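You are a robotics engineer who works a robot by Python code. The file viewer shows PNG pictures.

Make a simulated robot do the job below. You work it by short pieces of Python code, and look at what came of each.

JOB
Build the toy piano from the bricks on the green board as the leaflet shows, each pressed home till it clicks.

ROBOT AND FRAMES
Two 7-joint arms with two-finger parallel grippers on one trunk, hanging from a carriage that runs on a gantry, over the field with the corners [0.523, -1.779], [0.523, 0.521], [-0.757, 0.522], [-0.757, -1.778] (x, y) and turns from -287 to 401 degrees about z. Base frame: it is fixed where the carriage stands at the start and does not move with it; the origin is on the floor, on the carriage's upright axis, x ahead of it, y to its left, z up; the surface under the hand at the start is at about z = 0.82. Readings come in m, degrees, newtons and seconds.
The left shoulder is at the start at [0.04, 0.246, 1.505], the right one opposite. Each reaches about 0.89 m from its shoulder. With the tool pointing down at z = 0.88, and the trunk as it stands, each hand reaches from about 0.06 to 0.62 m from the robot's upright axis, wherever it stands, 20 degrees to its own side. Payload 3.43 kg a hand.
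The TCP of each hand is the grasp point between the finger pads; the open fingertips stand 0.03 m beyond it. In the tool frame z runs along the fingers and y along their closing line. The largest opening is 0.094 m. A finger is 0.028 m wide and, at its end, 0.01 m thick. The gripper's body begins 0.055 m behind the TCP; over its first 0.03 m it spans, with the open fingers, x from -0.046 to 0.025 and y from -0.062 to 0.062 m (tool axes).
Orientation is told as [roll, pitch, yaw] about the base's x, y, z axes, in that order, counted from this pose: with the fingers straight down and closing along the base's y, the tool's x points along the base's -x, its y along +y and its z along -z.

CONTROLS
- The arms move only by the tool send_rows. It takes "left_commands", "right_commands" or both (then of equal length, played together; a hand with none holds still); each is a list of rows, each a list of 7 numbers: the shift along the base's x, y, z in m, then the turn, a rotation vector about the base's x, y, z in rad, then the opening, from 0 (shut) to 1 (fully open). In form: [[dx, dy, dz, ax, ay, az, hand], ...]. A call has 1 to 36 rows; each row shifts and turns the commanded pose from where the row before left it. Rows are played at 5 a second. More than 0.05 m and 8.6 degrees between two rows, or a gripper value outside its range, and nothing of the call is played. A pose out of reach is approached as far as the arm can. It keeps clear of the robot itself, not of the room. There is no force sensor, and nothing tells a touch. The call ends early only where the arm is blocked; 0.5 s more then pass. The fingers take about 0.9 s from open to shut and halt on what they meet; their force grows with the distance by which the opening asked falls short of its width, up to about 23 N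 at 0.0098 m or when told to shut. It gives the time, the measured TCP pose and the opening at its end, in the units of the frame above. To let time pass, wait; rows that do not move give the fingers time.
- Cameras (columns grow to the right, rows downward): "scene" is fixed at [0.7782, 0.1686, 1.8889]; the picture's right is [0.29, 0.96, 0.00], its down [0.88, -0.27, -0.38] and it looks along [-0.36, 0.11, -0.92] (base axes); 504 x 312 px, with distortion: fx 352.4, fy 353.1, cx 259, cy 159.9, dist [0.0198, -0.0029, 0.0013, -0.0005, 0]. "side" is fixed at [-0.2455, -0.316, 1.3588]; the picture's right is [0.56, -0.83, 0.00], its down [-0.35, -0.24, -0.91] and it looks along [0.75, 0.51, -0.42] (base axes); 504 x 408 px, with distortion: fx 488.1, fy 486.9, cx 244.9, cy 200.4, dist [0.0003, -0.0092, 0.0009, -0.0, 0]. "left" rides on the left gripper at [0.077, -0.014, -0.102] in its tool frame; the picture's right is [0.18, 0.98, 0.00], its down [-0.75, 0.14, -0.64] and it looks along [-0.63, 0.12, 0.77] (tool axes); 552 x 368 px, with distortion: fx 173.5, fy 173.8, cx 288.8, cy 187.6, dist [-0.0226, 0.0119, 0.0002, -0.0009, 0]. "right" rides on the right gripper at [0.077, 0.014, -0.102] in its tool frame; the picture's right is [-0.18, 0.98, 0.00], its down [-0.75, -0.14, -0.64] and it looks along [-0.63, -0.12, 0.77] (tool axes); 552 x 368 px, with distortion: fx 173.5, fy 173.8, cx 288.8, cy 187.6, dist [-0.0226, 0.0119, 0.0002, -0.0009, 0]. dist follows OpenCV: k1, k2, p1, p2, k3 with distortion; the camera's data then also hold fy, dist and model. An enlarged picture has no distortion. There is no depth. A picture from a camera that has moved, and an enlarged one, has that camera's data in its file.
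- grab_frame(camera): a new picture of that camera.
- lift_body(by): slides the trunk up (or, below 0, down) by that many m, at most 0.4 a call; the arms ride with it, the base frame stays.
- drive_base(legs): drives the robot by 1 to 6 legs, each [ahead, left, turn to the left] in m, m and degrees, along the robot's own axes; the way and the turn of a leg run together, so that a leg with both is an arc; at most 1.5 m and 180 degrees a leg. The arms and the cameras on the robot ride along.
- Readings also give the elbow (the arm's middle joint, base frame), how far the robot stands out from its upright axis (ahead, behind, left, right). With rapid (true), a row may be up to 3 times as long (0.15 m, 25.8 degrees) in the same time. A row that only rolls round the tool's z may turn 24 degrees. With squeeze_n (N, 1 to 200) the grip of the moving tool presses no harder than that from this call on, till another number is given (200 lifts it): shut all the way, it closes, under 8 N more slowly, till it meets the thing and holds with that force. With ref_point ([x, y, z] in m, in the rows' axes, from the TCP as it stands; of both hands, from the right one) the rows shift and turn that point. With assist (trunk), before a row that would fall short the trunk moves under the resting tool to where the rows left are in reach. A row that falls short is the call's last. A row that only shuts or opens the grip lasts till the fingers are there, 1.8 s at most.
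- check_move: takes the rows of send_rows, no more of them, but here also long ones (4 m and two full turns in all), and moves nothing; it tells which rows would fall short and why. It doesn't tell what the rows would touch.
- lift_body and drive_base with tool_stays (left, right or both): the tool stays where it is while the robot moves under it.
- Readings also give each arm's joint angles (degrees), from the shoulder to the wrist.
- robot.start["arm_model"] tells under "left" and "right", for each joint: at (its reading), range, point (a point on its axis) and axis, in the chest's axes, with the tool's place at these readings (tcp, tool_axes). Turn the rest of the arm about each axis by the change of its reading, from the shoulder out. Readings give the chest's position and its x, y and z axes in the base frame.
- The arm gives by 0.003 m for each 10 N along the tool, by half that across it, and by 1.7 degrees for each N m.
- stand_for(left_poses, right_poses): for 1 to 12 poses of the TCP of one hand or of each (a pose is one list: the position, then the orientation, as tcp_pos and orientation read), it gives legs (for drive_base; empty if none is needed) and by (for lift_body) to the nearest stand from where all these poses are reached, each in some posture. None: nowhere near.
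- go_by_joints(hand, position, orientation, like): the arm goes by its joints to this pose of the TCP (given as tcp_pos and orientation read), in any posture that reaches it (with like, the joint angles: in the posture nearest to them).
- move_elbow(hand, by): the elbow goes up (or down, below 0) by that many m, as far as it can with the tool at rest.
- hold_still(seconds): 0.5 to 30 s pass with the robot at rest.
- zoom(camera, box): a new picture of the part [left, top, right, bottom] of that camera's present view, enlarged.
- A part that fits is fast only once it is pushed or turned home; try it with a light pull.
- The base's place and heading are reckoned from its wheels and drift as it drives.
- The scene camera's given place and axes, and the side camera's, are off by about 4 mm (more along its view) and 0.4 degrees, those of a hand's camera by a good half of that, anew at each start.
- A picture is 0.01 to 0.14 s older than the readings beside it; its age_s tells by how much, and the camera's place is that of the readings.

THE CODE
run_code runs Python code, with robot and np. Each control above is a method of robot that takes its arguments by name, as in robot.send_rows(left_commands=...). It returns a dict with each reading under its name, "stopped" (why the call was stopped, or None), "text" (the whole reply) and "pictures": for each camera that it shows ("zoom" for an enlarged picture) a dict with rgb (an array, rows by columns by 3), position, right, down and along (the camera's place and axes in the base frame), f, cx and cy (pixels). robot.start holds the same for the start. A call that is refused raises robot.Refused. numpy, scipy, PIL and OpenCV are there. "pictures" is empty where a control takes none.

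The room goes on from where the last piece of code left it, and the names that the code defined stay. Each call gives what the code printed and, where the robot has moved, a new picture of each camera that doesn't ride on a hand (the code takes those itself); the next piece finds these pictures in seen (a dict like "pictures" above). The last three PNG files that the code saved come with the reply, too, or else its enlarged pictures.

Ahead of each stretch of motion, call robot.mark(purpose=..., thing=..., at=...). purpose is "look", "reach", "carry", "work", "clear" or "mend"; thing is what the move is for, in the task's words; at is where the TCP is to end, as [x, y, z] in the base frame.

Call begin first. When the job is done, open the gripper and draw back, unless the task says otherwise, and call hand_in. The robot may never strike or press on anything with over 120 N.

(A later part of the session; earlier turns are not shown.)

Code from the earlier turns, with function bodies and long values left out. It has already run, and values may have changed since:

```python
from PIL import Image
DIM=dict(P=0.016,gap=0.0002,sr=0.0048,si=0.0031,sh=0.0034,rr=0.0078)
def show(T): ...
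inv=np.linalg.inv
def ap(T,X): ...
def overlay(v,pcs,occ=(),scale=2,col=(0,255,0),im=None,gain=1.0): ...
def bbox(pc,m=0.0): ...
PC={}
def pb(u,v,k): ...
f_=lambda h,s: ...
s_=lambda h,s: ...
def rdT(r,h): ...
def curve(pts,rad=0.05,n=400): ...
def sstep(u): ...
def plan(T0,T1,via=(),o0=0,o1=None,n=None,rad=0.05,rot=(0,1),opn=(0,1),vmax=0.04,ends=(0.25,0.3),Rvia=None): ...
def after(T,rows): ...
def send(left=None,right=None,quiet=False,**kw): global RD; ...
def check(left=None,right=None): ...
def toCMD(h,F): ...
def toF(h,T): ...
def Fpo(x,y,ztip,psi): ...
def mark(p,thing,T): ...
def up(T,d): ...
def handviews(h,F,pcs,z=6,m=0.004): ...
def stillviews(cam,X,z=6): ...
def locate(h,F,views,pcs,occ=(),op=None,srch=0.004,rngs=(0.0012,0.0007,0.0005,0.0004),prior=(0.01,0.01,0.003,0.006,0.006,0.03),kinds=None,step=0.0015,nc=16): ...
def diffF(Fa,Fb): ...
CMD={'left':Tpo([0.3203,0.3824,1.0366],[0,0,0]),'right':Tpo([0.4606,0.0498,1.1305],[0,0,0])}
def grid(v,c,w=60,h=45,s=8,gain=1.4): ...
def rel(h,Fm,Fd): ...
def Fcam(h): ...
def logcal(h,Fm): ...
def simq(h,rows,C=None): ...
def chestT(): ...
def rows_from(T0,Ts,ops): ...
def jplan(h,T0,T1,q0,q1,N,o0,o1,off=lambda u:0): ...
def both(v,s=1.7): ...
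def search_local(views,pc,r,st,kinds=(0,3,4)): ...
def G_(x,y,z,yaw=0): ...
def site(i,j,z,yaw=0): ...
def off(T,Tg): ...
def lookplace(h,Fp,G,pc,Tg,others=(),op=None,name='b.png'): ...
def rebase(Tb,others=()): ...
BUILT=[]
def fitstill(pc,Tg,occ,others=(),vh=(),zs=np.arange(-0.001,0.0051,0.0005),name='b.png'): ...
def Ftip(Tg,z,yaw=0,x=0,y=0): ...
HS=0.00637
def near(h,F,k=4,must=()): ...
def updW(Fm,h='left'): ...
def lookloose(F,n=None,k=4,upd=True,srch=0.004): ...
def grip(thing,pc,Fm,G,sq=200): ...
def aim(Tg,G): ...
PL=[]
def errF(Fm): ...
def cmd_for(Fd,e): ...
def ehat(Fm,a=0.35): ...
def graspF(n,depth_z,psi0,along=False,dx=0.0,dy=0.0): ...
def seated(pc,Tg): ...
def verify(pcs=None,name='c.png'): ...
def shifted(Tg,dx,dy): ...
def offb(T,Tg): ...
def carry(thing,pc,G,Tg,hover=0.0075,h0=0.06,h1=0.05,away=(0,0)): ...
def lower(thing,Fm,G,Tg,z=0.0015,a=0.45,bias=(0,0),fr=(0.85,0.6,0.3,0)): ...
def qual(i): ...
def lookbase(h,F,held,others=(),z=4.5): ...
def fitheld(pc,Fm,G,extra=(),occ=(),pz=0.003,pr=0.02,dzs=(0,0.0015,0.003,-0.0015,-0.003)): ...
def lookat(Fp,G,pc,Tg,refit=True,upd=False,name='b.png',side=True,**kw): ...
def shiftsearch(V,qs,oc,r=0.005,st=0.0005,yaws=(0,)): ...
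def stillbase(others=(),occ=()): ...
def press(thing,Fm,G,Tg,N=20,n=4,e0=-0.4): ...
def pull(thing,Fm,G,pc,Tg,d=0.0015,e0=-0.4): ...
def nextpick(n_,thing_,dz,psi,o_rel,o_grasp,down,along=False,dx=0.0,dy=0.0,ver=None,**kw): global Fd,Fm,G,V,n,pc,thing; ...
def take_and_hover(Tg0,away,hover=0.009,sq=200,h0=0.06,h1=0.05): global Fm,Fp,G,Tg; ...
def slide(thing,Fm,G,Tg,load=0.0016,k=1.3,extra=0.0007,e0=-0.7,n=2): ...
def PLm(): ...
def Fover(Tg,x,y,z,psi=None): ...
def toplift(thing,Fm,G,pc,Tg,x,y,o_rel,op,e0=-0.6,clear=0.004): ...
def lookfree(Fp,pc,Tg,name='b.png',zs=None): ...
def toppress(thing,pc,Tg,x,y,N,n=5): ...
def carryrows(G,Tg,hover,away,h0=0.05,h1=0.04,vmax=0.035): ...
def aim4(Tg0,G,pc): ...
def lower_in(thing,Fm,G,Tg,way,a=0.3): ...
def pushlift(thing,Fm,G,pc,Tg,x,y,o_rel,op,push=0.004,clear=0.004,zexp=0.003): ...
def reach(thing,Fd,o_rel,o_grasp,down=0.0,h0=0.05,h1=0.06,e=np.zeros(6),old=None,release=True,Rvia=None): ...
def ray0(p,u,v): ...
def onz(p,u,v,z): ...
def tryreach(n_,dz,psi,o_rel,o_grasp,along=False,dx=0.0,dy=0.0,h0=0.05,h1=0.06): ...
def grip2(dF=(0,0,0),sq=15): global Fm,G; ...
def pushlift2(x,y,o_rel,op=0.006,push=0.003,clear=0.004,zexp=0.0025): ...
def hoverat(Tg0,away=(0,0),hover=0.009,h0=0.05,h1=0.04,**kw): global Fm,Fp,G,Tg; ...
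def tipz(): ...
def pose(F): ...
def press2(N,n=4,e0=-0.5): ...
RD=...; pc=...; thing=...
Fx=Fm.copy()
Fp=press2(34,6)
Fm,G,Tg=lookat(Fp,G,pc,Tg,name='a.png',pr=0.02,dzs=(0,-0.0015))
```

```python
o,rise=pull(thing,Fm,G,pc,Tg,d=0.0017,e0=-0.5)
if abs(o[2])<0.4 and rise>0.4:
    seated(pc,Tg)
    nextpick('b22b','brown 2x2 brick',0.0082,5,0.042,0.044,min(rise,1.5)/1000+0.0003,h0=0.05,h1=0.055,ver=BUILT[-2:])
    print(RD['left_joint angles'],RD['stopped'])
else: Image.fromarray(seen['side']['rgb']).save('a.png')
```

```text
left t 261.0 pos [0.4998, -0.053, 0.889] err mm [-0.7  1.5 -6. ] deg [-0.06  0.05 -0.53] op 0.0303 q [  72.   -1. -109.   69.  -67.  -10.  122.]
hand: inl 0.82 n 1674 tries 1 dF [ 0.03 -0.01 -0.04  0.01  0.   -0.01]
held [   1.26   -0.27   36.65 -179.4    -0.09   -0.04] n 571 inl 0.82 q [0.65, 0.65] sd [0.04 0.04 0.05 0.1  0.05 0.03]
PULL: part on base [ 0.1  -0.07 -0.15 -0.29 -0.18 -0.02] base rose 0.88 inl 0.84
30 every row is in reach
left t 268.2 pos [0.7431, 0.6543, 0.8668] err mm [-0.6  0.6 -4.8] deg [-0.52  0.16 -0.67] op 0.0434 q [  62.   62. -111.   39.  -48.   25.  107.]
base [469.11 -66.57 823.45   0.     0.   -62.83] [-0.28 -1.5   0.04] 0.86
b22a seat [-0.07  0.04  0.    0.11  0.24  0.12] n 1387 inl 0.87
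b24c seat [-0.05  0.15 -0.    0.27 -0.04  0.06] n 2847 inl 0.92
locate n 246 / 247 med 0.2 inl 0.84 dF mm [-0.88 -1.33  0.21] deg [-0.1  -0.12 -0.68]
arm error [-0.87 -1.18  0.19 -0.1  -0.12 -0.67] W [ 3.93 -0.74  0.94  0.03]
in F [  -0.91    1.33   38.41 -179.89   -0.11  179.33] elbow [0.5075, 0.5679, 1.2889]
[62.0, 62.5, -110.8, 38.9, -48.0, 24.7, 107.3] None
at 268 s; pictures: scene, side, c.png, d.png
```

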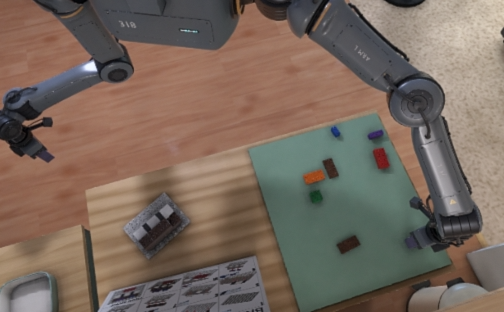

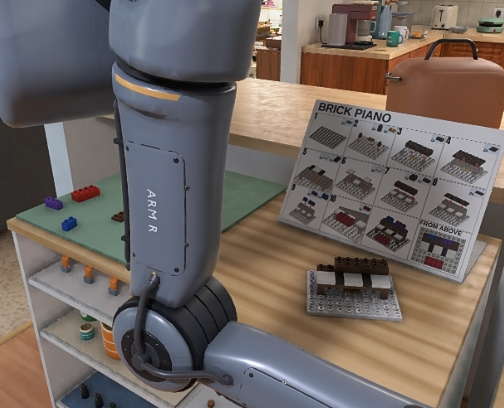

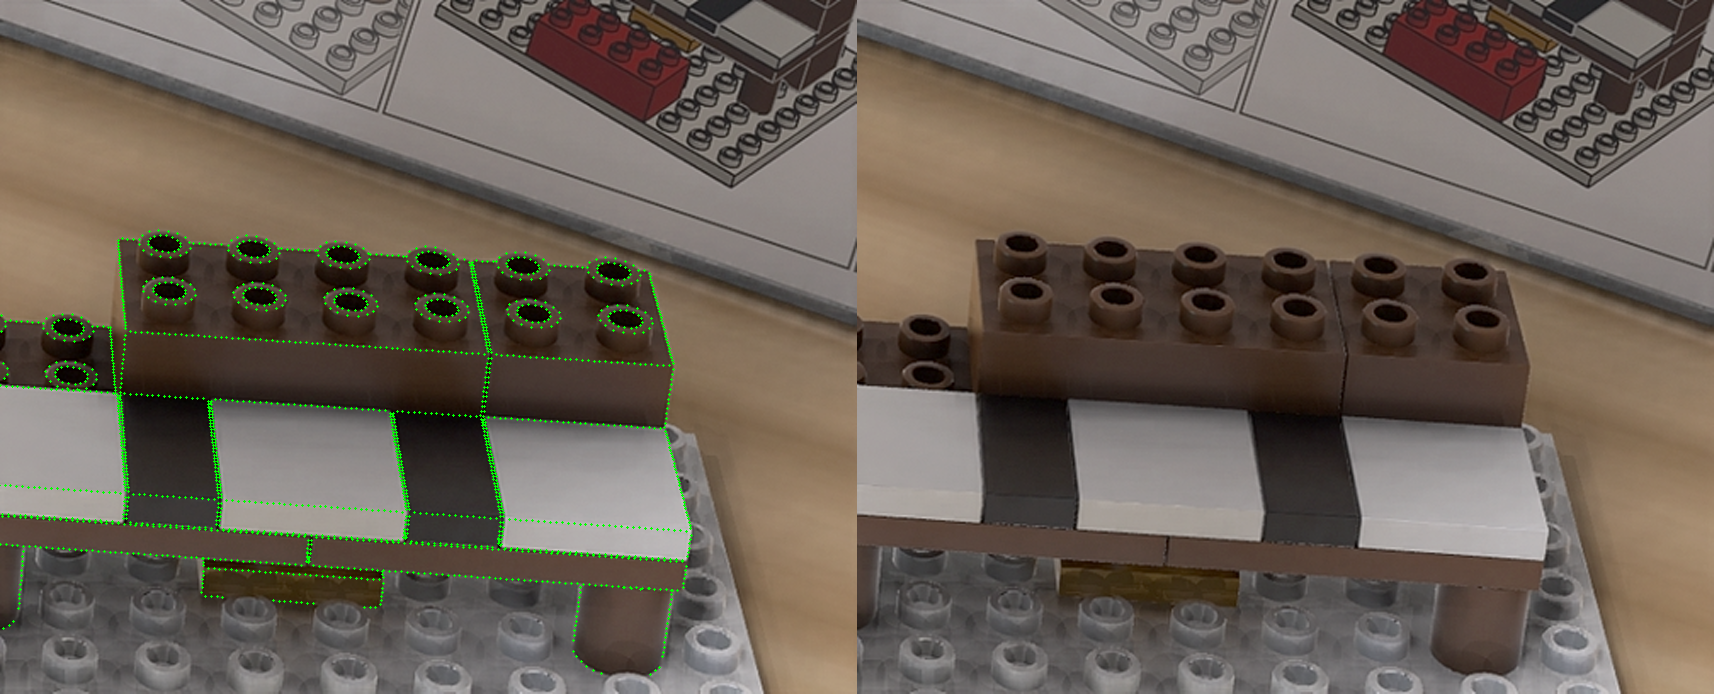

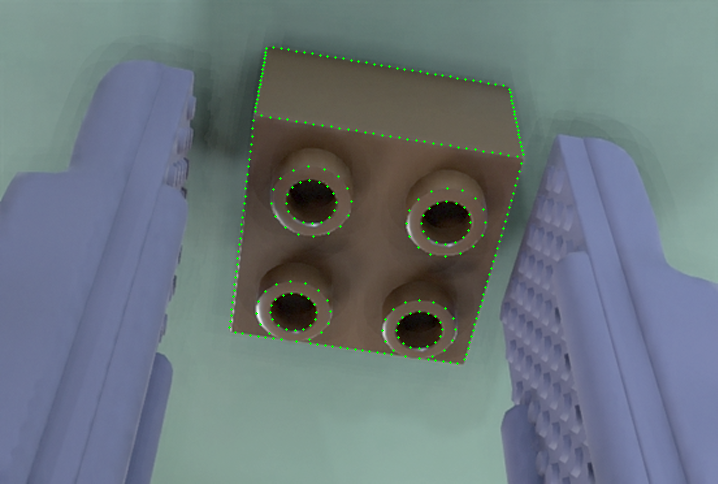

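```python
grip2((0,0,0),15)
G0=G.copy()
if 0.029<RD['left_opening']<0.033 and 0.0366<G[2,3]<0.0405:
    o=hoverat(site(1.5,1.5,5*HS),away=(-0.0035,0.002),hover=0.0115,h0=0.05,h1=0.045,pr=0.02,dzs=(0,0.002,0.004))
```

```text
left t 269.4 pos [0.7433, 0.6548, 0.8666] err mm [-0.4  1.1 -5. ] deg [-0.4  -0.04 -0.27] op 0.0308 q [  62.   62. -111.   38.  -48.   25.  108.]
held [  -0.8    -0.12   38.25 -179.95   -0.06 -179.96] n 614 inl 0.81 q [0.64] sd [0.04 0.04 0.06 0.1  0.07 0.06]
opening 0.0308 width 0.0323
32 every row is in reach
left t 276.1 pos [0.4761, -0.0054, 0.9017] err mm [-1.3  0.7 -4.7] deg [-0.04  0.09 -0.22] op 0.0307 q [  73.    7. -108.   84.  -69.  -15.  129.]
base moved (side) [ 0.02 -0.   -0.02] inl 0.83
hand: inl 0.83 n 1444 tries 1 dF [-0.5  -1.38  0.13  0.07  0.12  0.16]
held [  -0.54   -0.21   37.88  179.88   -0.03 -179.89] n 717 inl 0.83 q [0.63, 0.64, 0.25] sd [0.03 0.04 0.05 0.1  0.07 0.06]
OFF (base axes) [-2.87  0.77 12.   -0.24  0.09  0.1 ] e [ 1.63 -0.37 -0.31 -0.21  0.13 -0.13]
arm error [ 1.44 -0.32 -0.28 -0.21  0.13 -0.14] W [ 3.75 -0.6   0.96  0.02]
at 276 s; pictures: scene, side, d.png, a.png
```

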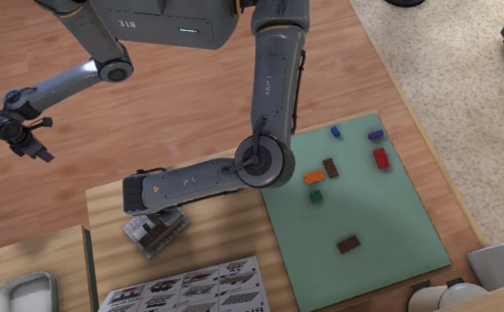

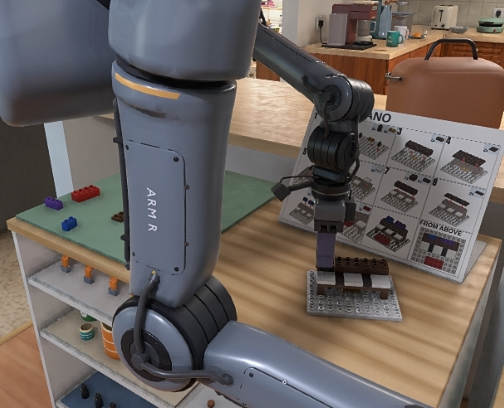

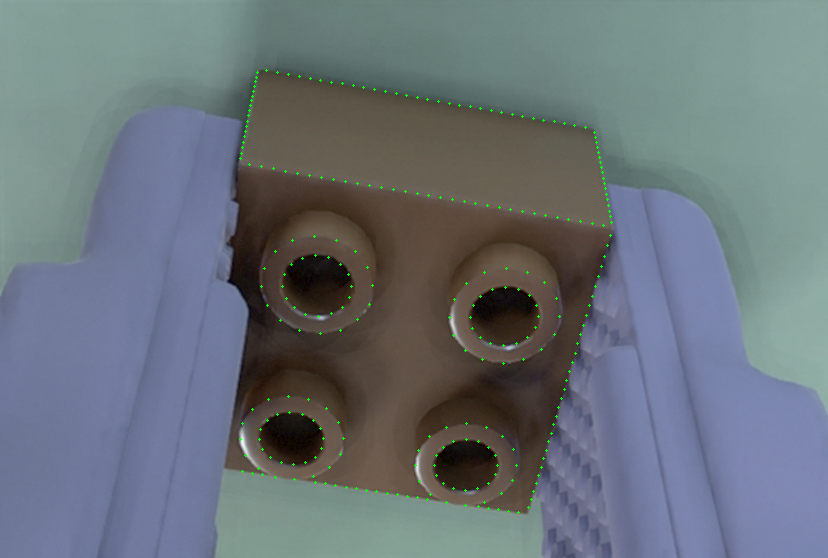

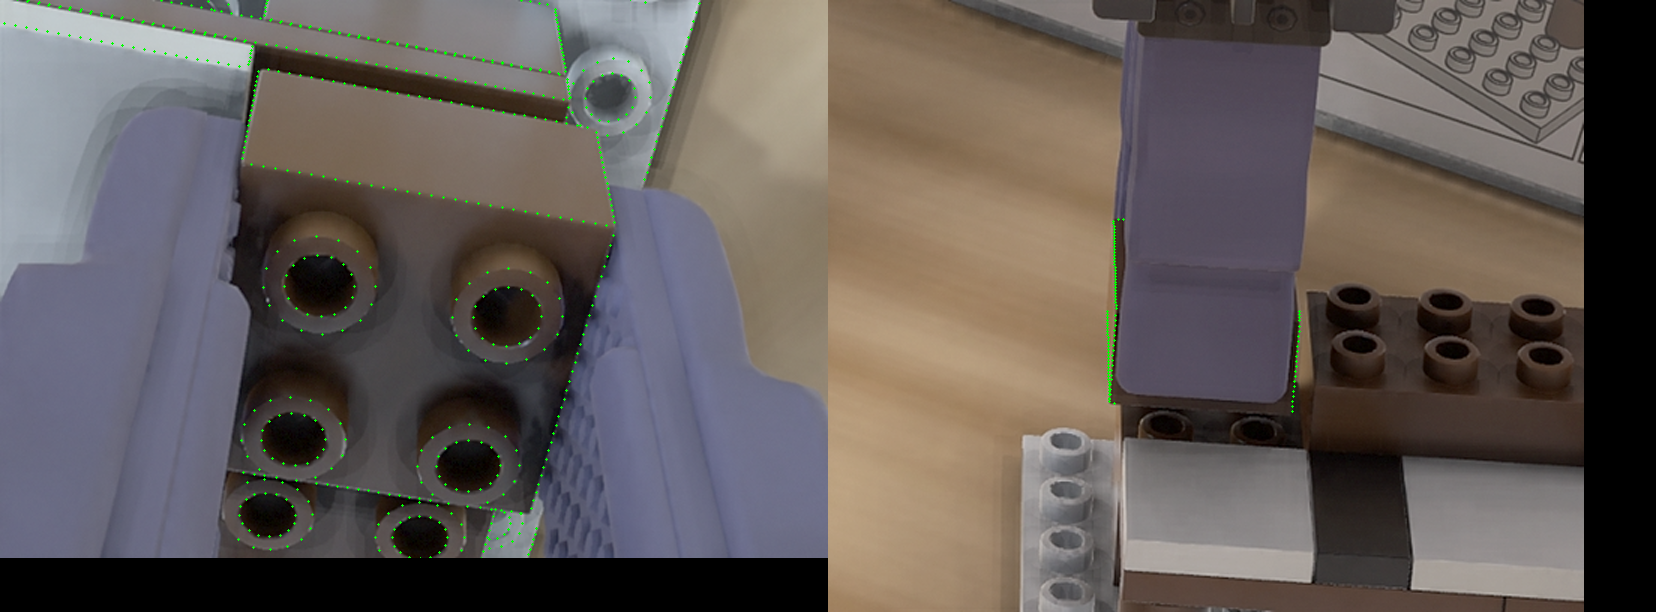

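```python
Fp=lower_in(thing,Fm,G,Tg,[(-1.8,1.2,9.3),(-1.0,1.3,6.5),(-0.4,0.8,5.2),(0.3,-0.3,4.8),(0.4,-0.5,3.8),(0.4,-0.5,2.3)],a=0.4)
Fm,G,Tg=lookat(Fp,G,pc,Tg,name='a.png',pr=0.02,dzs=(0,))
```

```text
ehat [ 1.69  0.32 -0.35 -0.23  0.1  -0.18]
left t 277.8 pos [0.4767, -0.009, 0.8927] err mm [-0.6  1.2 -4.1] deg [-0.21  0.36 -0.15] op 0.0307 q [  72.    7. -108.   83.  -68.  -15.  128.]
base moved (side) [-0.23  0.09  0.  ] inl 0.84
hand: inl 0.85 n 1199 tries 1 dF [ 0.31  0.76  1.06 -0.12  0.27  0.04]
held [  -0.55   -0.16   37.9   179.99   -0.04 -179.9 ] n 718 inl 0.83 q [0.65] sd [0.03 0.04 0.05 0.1  0.06 0.06]
OFF (base axes) [ 0.09 -0.12  3.33 -0.19  0.03  0.05] e [ 2.    1.09  0.71 -0.35  0.37 -0.13]
at 278 s; pictures: scene, side, a.png
```

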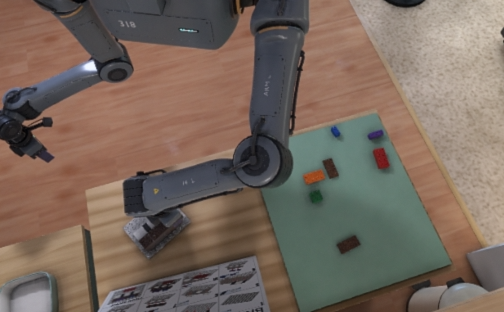

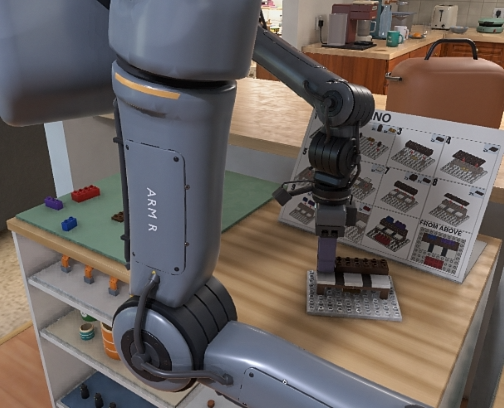

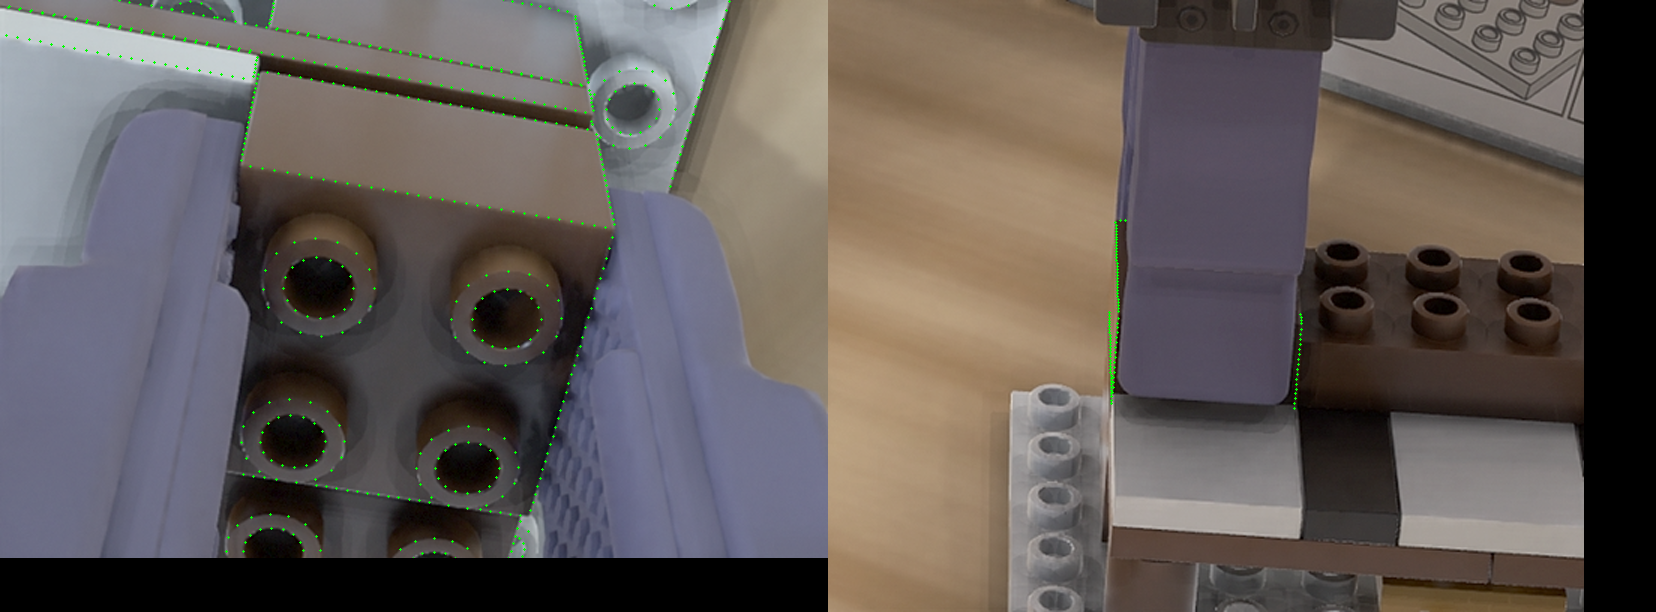

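```python
Fp=press2(24,5)
Fm,G,Tg=lookat(Fp,G,pc,Tg,name='a.png',pr=0.02,dzs=(0,-0.0015))
if abs(offb(Fm@G,Tg)[2])<0.4:
    o,rise=pull(thing,Fm,G,pc,Tg,d=0.0017,e0=-0.4)
```

```text
left t 278.9 pos [0.4763, -0.0076, 0.8899] err mm [-1.   2.6  2.4] deg [-0.21  0.36 -0.25] op 0.0309 q [  72.    6. -108.   82.  -68.  -15.  127.]
base moved (side) [-0.04  0.07  0.01] inl 0.83
hand: inl 0.86 n 1151 tries 1 dF [ 0.16 -0.07 -0.07  0.09  0.14 -0.07]
held [  -0.68   -0.24   37.87  179.8     0.26 -179.8 ] n 701 inl 0.79 q [0.62, 0.62] sd [0.03 0.04 0.05 0.11 0.06 0.06]
OFF (base axes) [ 0.29 -0.19 -0.04 -0.46 -0.13 -0.13] e [ 2.16  1.02  6.63 -0.25  0.51 -0.2 ]
left t 280.0 pos [0.476, -0.0072, 0.8904] err mm [-1.3  3.  -5.8] deg [-0.08  0.32 -0.15] op 0.0309 q [  72.    7. -108.   82.  -68.  -15.  127.]
hand: inl 0.86 n 1146 tries 1 dF [ 0.01  0.05  0.02 -0.05  0.02 -0.01]
held [  -0.72   -0.18   37.97  179.91    0.24 -179.84] n 616 inl 0.83 q [0.66, 0.66] sd [0.04 0.04 0.06 0.12 0.06 0.07]
PULL: part on base [ 0.32 -0.14 -0.11 -0.39 -0.15 -0.1 ] base rose 0.68 inl 0.85
at 280 s; pictures: scene, side, a.png
```

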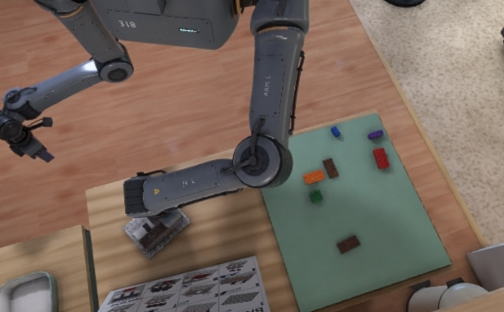

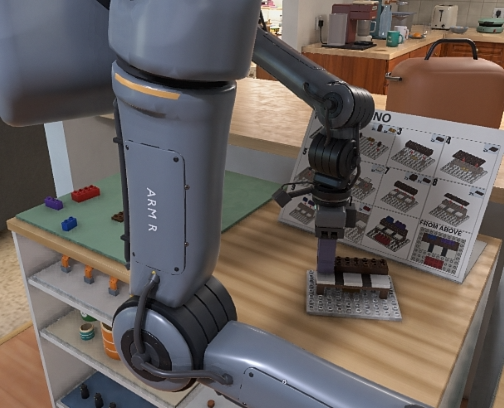

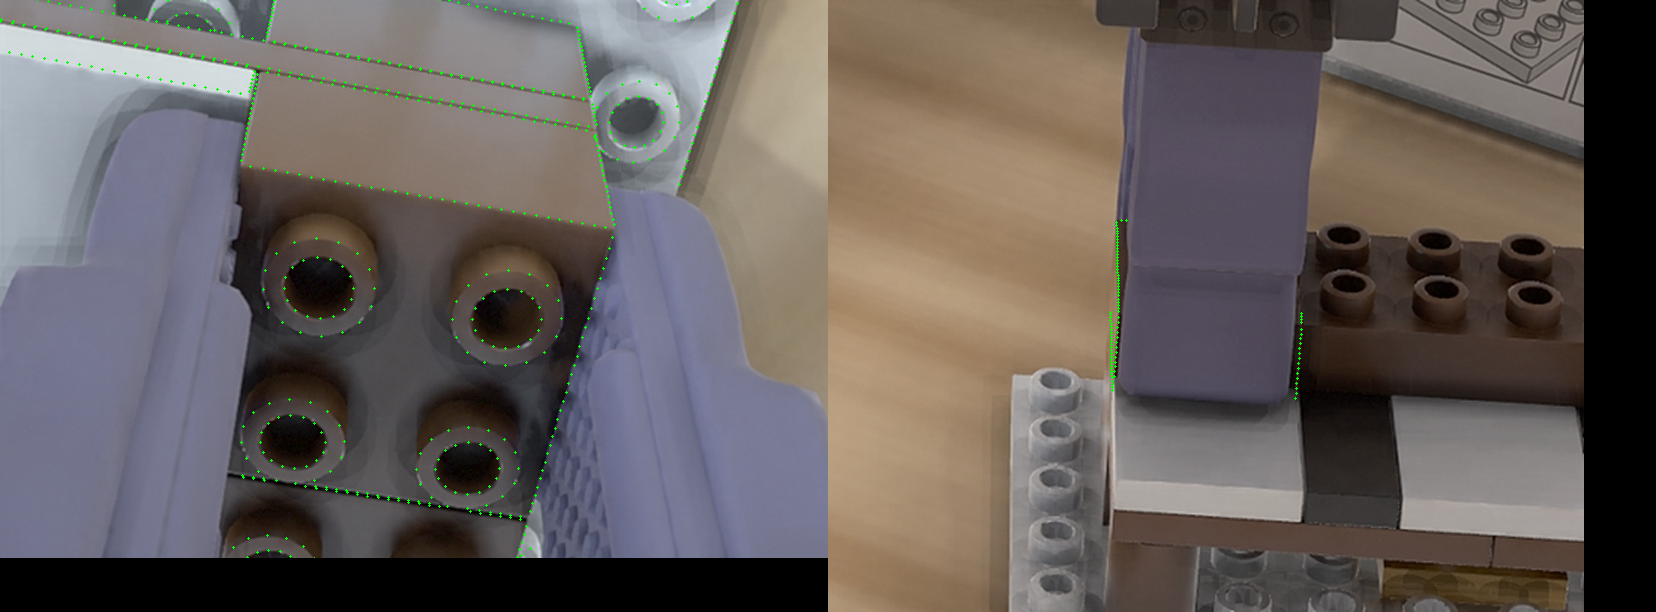

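```python
seated(pc,Tg)
nextpick('p24a','brown 2x4 plate',0.0012,-81,0.042,0.044,min(rise,1.5)/1000+0.0003,h0=0.05,h1=0.055,ver=BUILT[-3:])
print(RD['left_joint angles'],RD['stopped'])
```

```text
22 every row is in reach
left t 285.6 pos [0.6952, 0.4626, 0.8588] err mm [-2.1  1.3 -5.8] deg [-0.19  0.58 -0.09] op 0.0435 q [  75.   63. -121.   77.  -45.    3.   50.]
base [469.08 -65.96 823.45   0.     0.   -62.73] [-0.31  0.1   0.12] 0.87
b22a seat [-0.11  0.08  0.05  0.17  0.24  0.22] n 1388 inl 0.87
b24c seat [-0.05  0.22  0.05  0.28  0.    0.02] n 2680 inl 0.93
b22b seat [ 0.05 -0.29  0.11 -0.32 -0.08  0.19] n 1335 inl 0.93
locate n 623 / 624 med 0.37 inl 0.81 dF mm [-0.82 -0.19 -1.14] deg [-0.48  0.55 -0.04]
arm error [-0.75 -0.19 -1.06 -0.48  0.55 -0.04] W [ 3.79 -0.55  1.05  0.01]
in F [  0.27   1.17  30.04 179.39   0.39  -0.04] elbow [0.5206, 0.5638, 1.3266]
[75.2, 63.0, -121.3, 77.2, -45.3, 2.9, 50.1] None
at 286 s; pictures: scene, side, c.png, d.png
```

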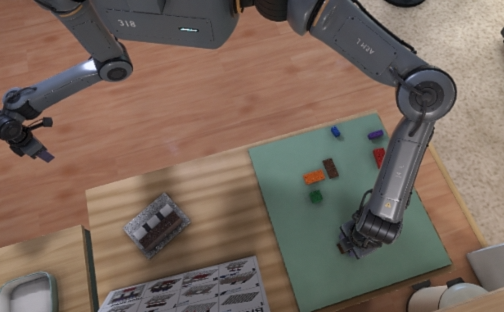

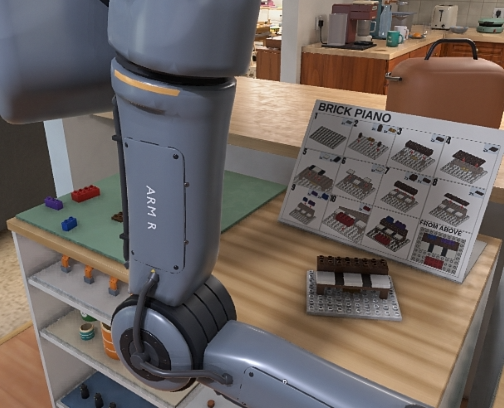

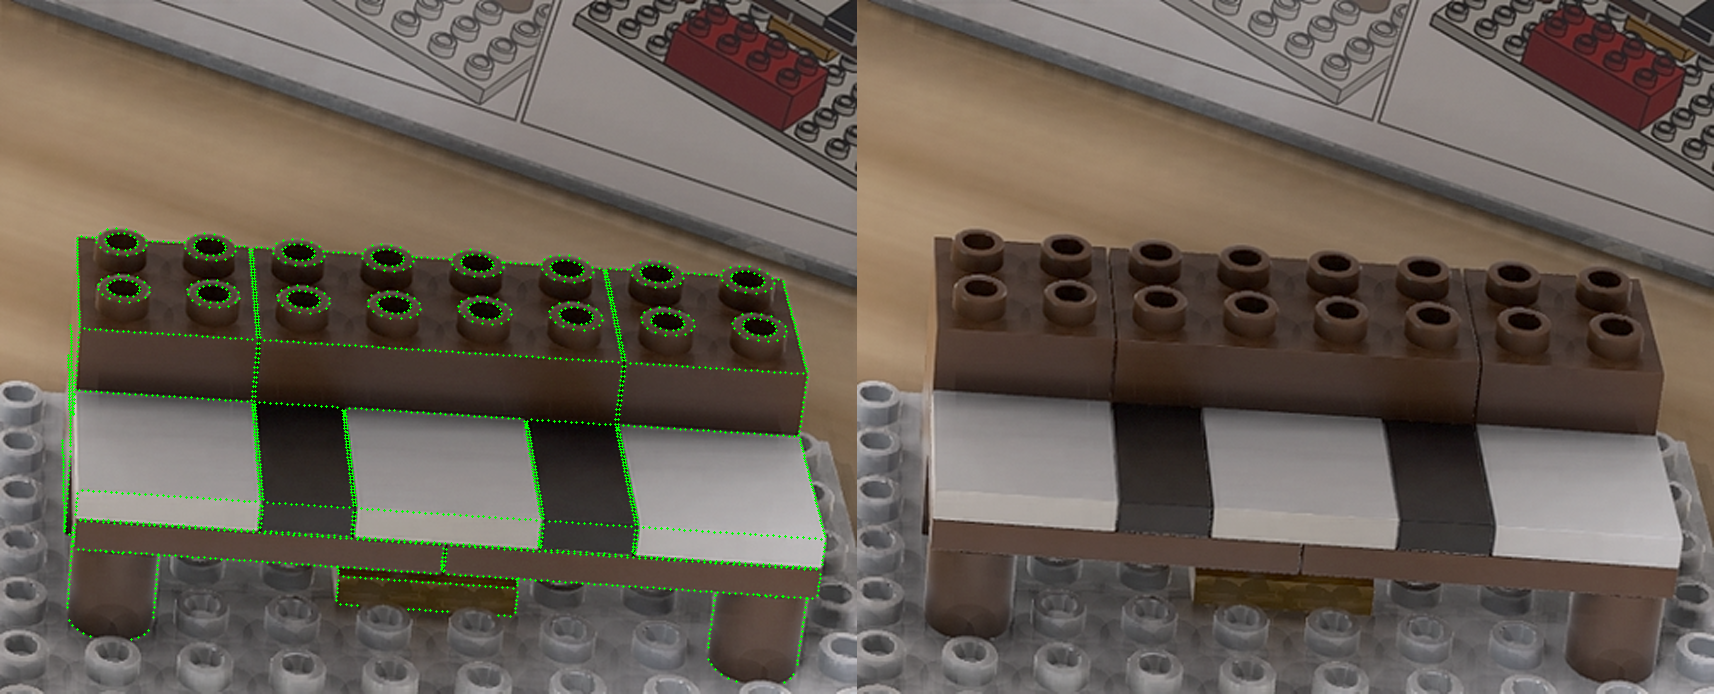

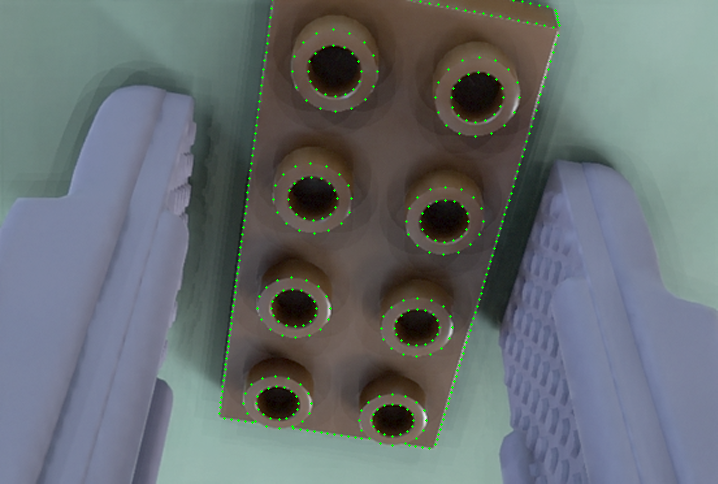

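```python
grip2((0,0,-0.0007),15)
G0=G.copy()
if 0.029<RD['left_opening']<0.033 and 0.0295<G[2,3]<0.0328:
    o=hoverat(site(6.5,1.5,8*HS),away=(0,0),hover=0.0095,h0=0.05,h1=0.04,pr=0.02,dzs=(0,0.002))
```

```text
left t 287.6 pos [0.6952, 0.4622, 0.8607] err mm [-2.1  0.9 -4.6] deg [-0.26  0.37 -0.59] op 0.0312 q [  75.   63. -121.   77.  -46.    3.   50.]
held [  0.29  -0.11  31.47 179.9    0.22  -0.01] n 656 inl 0.75 q [0.56, 0.56, 0.56] sd [0.05 0.02 0.08 0.12 0.07 0.04]
opening 0.0312 width 0.032
26 every row is in reach
left t 293.1 pos [0.5146, -0.0798, 0.9118] err mm [ 0.4  1.2 -4.9] deg [-0.3   0.36 -0.75] op 0.0311 q [  74.   -4. -107.   62.  -68.   -6.  119.]
base moved (side) [0.02 0.06 0.  ] inl 0.83
hand: inl 0.79 n 2030 tries 1 dF [ 0.86  1.16 -0.7  -0.18  0.39 -0.35]
held [  0.45  -0.12  31.27 179.85   0.39   0.01] n 980 inl 0.82 q [0.61, 0.61] sd [0.02 0.02 0.03 0.09 0.05 0.03]
OFF (base axes) [-0.83  0.99  9.   -0.38  0.19 -0.38] e [ 2.76  1.93 -1.02 -0.45  0.44 -0.62]
arm error [ 2.5   1.8  -0.95 -0.45  0.44 -0.63] W [ 3.55 -0.57  1.12  0.  ]
at 293 s; pictures: scene, side, d.png, a.png
```

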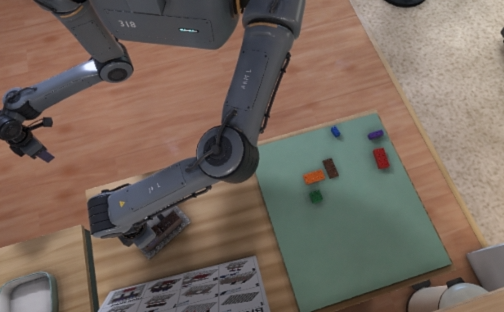

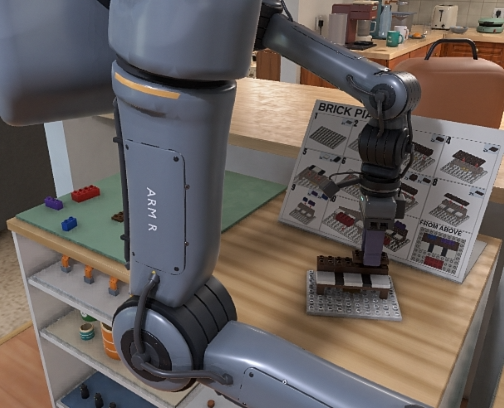

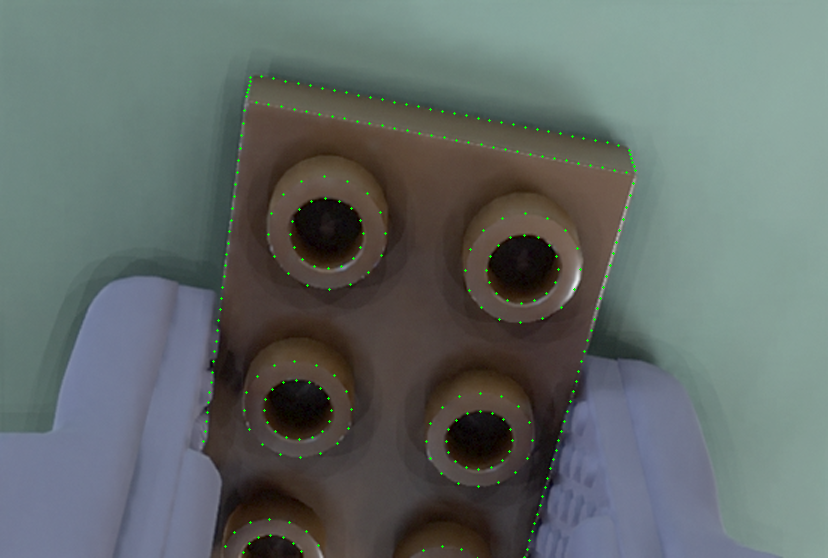

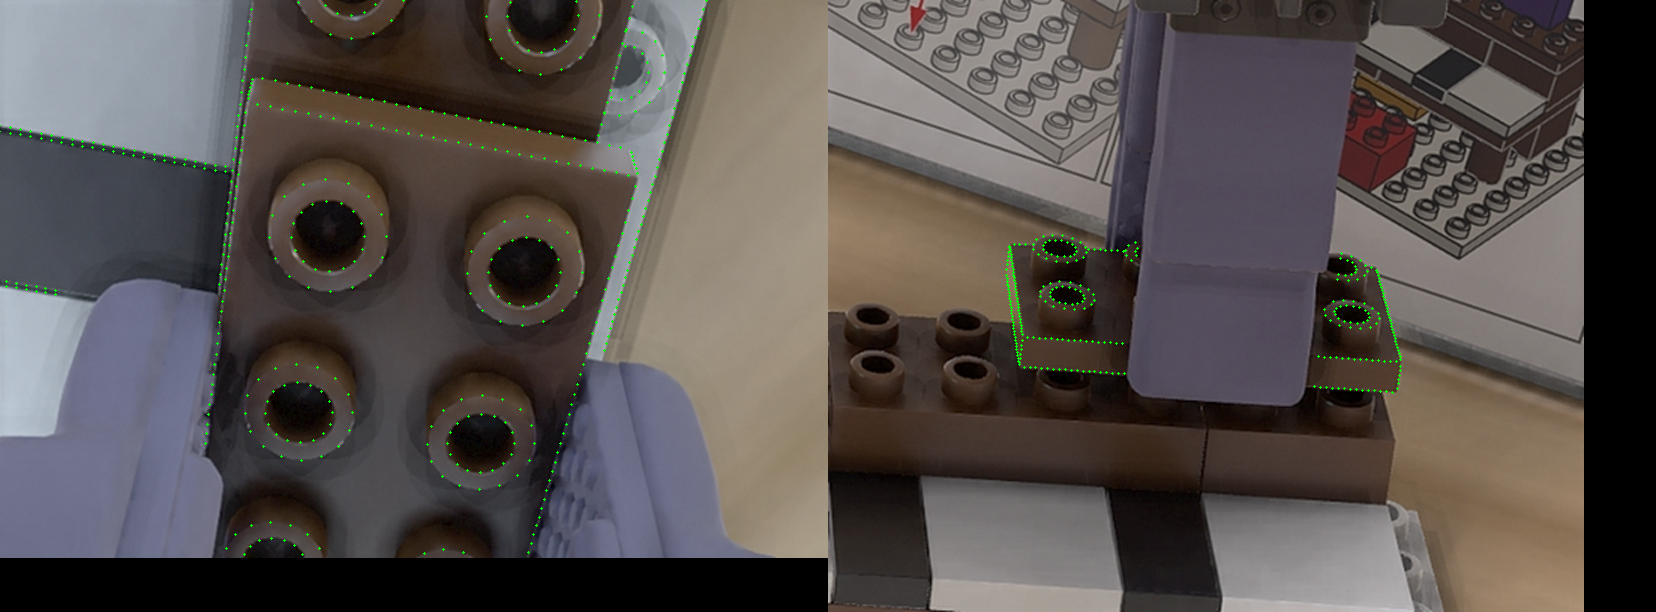

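```python
Fp=lower(thing,Fm,G,Tg,z=0.0022,a=0.4)
Fm,G,Tg=lookat(Fp,G,pc,Tg,name='a.png',pr=0.02,dzs=(0,))
```

```text
e [ 2.5   1.8  -0.95 -0.45  0.44 -0.63] ehat [ 2.1   1.24 -0.61 -0.41  0.34 -0.54]
left t 294.2 pos [0.5137, -0.0797, 0.9053] err mm [-0.2  1.9 -4.3] deg [-0.48  0.25 -0.43] op 0.0311 q [  74.   -5. -108.   61.  -68.   -7.  119.]
base moved (side) [0.4  0.2  0.07] inl 0.83
hand: inl 0.8 n 3121 tries 1 dF [ 0.37 -0.07  1.15 -0.14  0.02  0.05]
held [  0.44  -0.12  31.28 179.87   0.37   0.03] n 976 inl 0.82 q [0.62] sd [0.02 0.02 0.03 0.09 0.05 0.03]
OFF (base axes) [-0.06  0.01  3.34 -0.1  -0.14 -0.05] e [ 2.47  1.16  0.54 -0.55  0.36 -0.49]
at 294 s; pictures: scene, side, a.png
```

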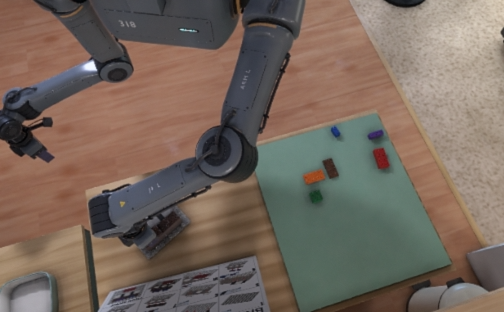

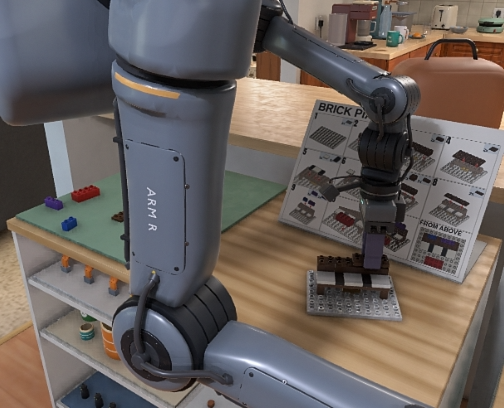

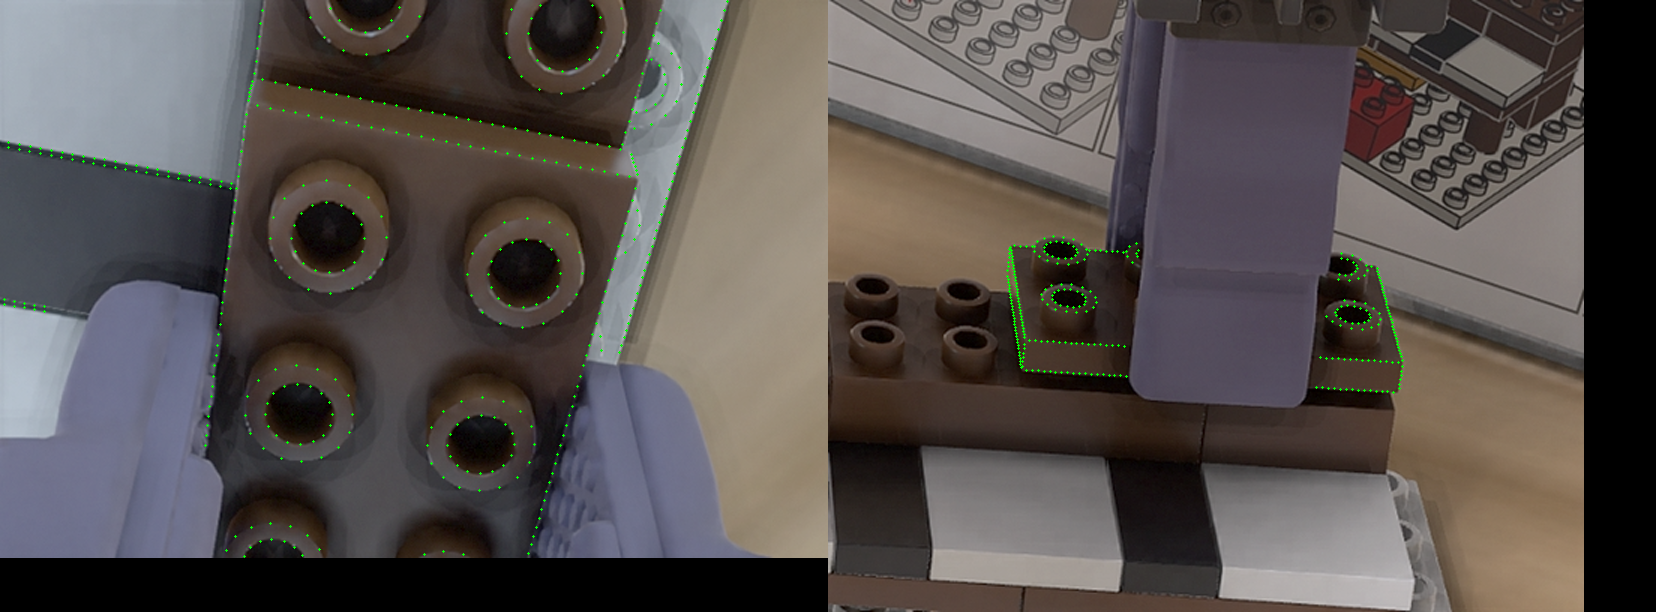

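```python
Fp=press2(34,6,e0=-0.6)
Fm,G,Tg=lookat(Fp,G,pc,Tg,name='a.png',pr=0.02,dzs=(0,-0.0015))
if abs(offb(Fm@G,Tg)[2])<0.35:
    o,rise=pull(thing,Fm,G,pc,Tg,d=0.0017,e0=-0.5)
```

```text
left t 295.6 pos [0.5144, -0.0803, 0.9011] err mm [0.5 1.3 3.9] deg [-0.3   0.56 -0.63] op 0.0311 q [  73.   -5. -108.   60.  -68.   -7.  118.]
base moved (side) [ 0.07 -0.01 -0.02] inl 0.83
hand: inl 0.8 n 2976 tries 1 dF [ 0.16 -0.28 -0.5   0.15  0.12 -0.07]
held [   0.54   -0.13   30.8  -179.97    0.33    0.01] n 974 inl 0.84 q [0.63, 0.63] sd [0.02 0.02 0.03 0.09 0.05 0.03]
OFF (base axes) [-0.02  0.01 -0.02 -0.3   0.01 -0.07] e [ 2.63  0.88  9.1  -0.4   0.48 -0.56]
left t 296.4 pos [0.5128, -0.0797, 0.9032] err mm [-1.1  1.9 -5.3] deg [-0.48  0.25 -0.53] op 0.0309 q [  73.   -5. -107.   61.  -68.   -7.  119.]
hand: inl 0.8 n 2970 tries 1 dF [-0.01 -0.02 -0.12 -0.02 -0.06 -0.01]
held [   0.48   -0.11   30.81 -179.98    0.25    0.02] n 621 inl 0.83 q [0.64, 0.64] sd [0.05 0.02 0.07 0.11 0.07 0.03]
PULL: part on base [ 0.08  0.03 -0.14 -0.25 -0.11 -0.09] base rose 1.14 inl 0.81
at 296 s; pictures: scene, side, a.png
```

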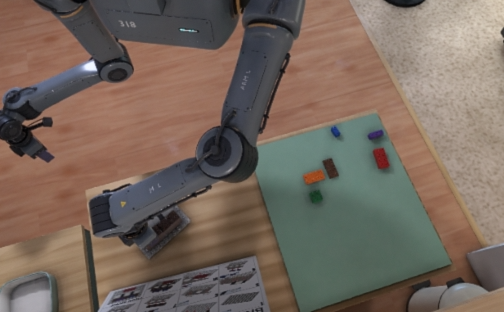

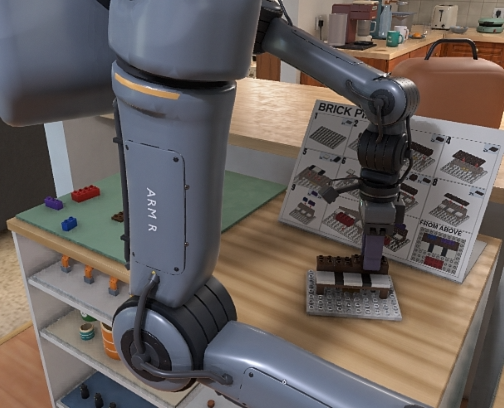

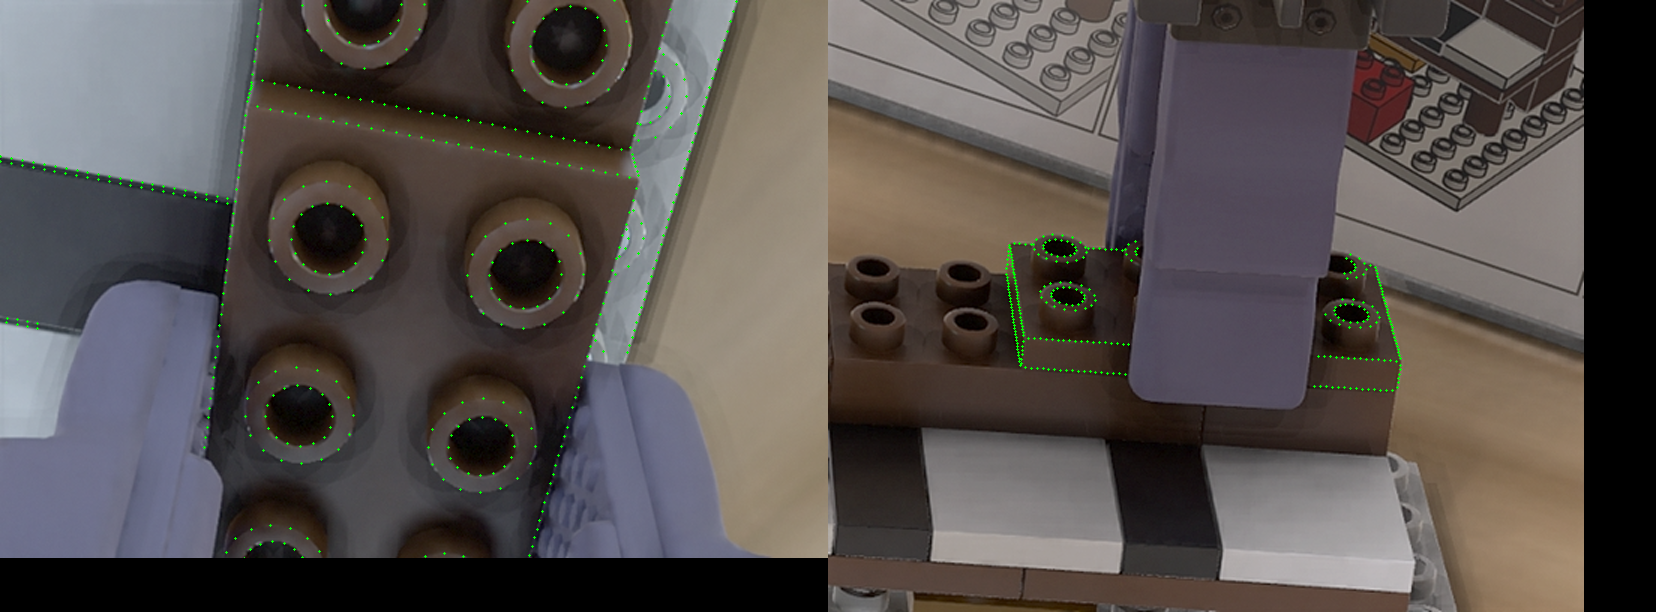

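```python
seated(pc,Tg)
def clearance(F,op,q,th=0.011):
    P=np.array([[x,y,0] for x in np.linspace(-1,1,41)*q['nx']*DIM['P']/2 for y in np.linspace(-1,1,41)*q['ny']*DIM['P']/2])
    L=ap(inv(F)@q['T'],P); dx=np.maximum(np.abs(L[:,0])-0.014,0); dy=np.maximum(np.abs(np.abs(L[:,1])-(op/2+th/2))-th/2,0)
    return round(float(np.hypot(dx,dy).min()*1000),1)
for dx in (0,0.016,0.019,0.021,0.023):
    print(dx,[clearance(graspF('p24b',0.001,1,dx=dx),op,PC['org']) for op in (0.036,0.038,0.040)])
print(show(PC['org']['T']),show(PC['p24b']['T']))
v=stillviews('scene',np.r_[bbox(PC['org']),bbox(PC['p24b'])],5)[0]
Image.fromarray(overlay(v,[PC['org'],PC['p24b'],PC['grn']],scale=2,gain=1.3)).save('a.png')
```

```text
0 [0.1, 0.0, 0.0]
0.016 [0.2, 0.0, 0.0]
0.019 [0.2, 0.0, 0.0]
0.021 [1.7, 1.6, 1.6]
0.023 [3.7, 3.6, 3.6]
[467.07 438.17 832.47   0.     0.    91.15] [455.36 499.05 832.47   0.     0.     0.93]
at 296 s; pictures: a.png
```

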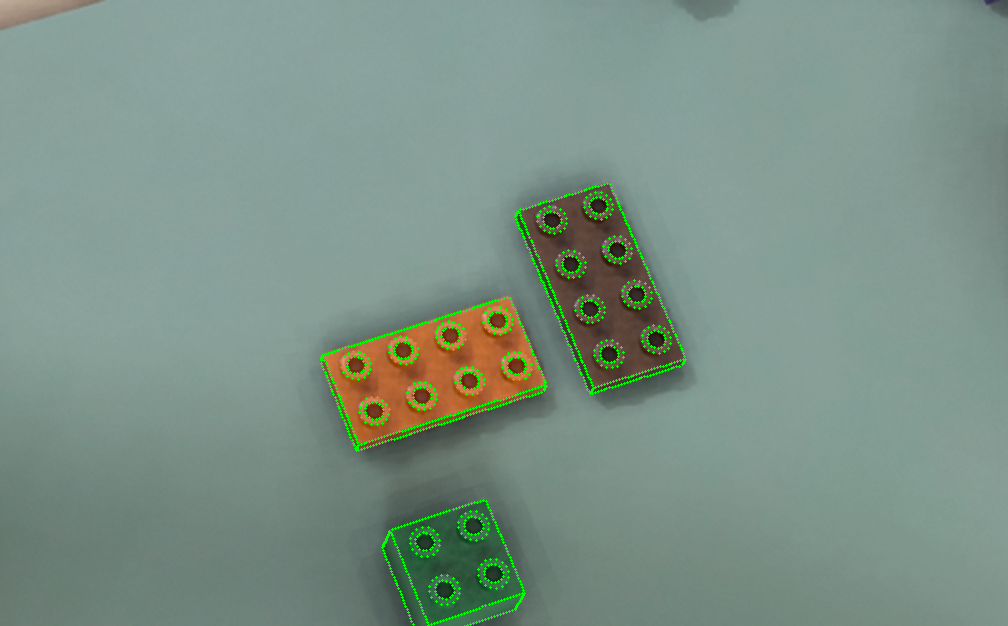

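```python
nextpick('p24b','brown 2x4 plate',0.0015,1,0.042,0.040,min(rise,1.5)/1000+0.0003,dx=0.0218,h0=0.05,h1=0.055,ver=BUILT[-1:])
print(RD['left_joint angles'],RD['stopped'],clearance(Fm,0.040,PC['org']))
```

```text
25 every row is in reach
left t 302.6 pos [0.4367, 0.4998, 0.8602] err mm [-0.4  1.7 -4.9] deg [-0.3  -0.1  -0.53] op 0.0397 q [  60.   91. -124.  119.  -28.  -26.  128.]
base [469.38 -66.17 823.45   0.     0.   -62.59] [-0.17 -0.08  0.08] 0.85
p24a seat [-0.    0.07  0.09  0.25 -0.02  0.07] n 2566 inl 0.92
locate n 593 / 594 med 0.21 inl 0.91 dF mm [ 0.9   0.15 -0.45] deg [-0.34 -0.18 -0.47]
arm error [ 0.78  0.11 -0.42 -0.34 -0.18 -0.45] W [ 3.55 -0.72  1.15  0.02]
in F [ -20.8     0.22   31.12 -179.66   -0.18  179.54] elbow [0.398, 0.6729, 1.3556]
[59.6, 90.6, -123.9, 119.1, -28.4, -25.5, 127.7] None 1.7
at 303 s; pictures: scene, side, c.png, d.png
```

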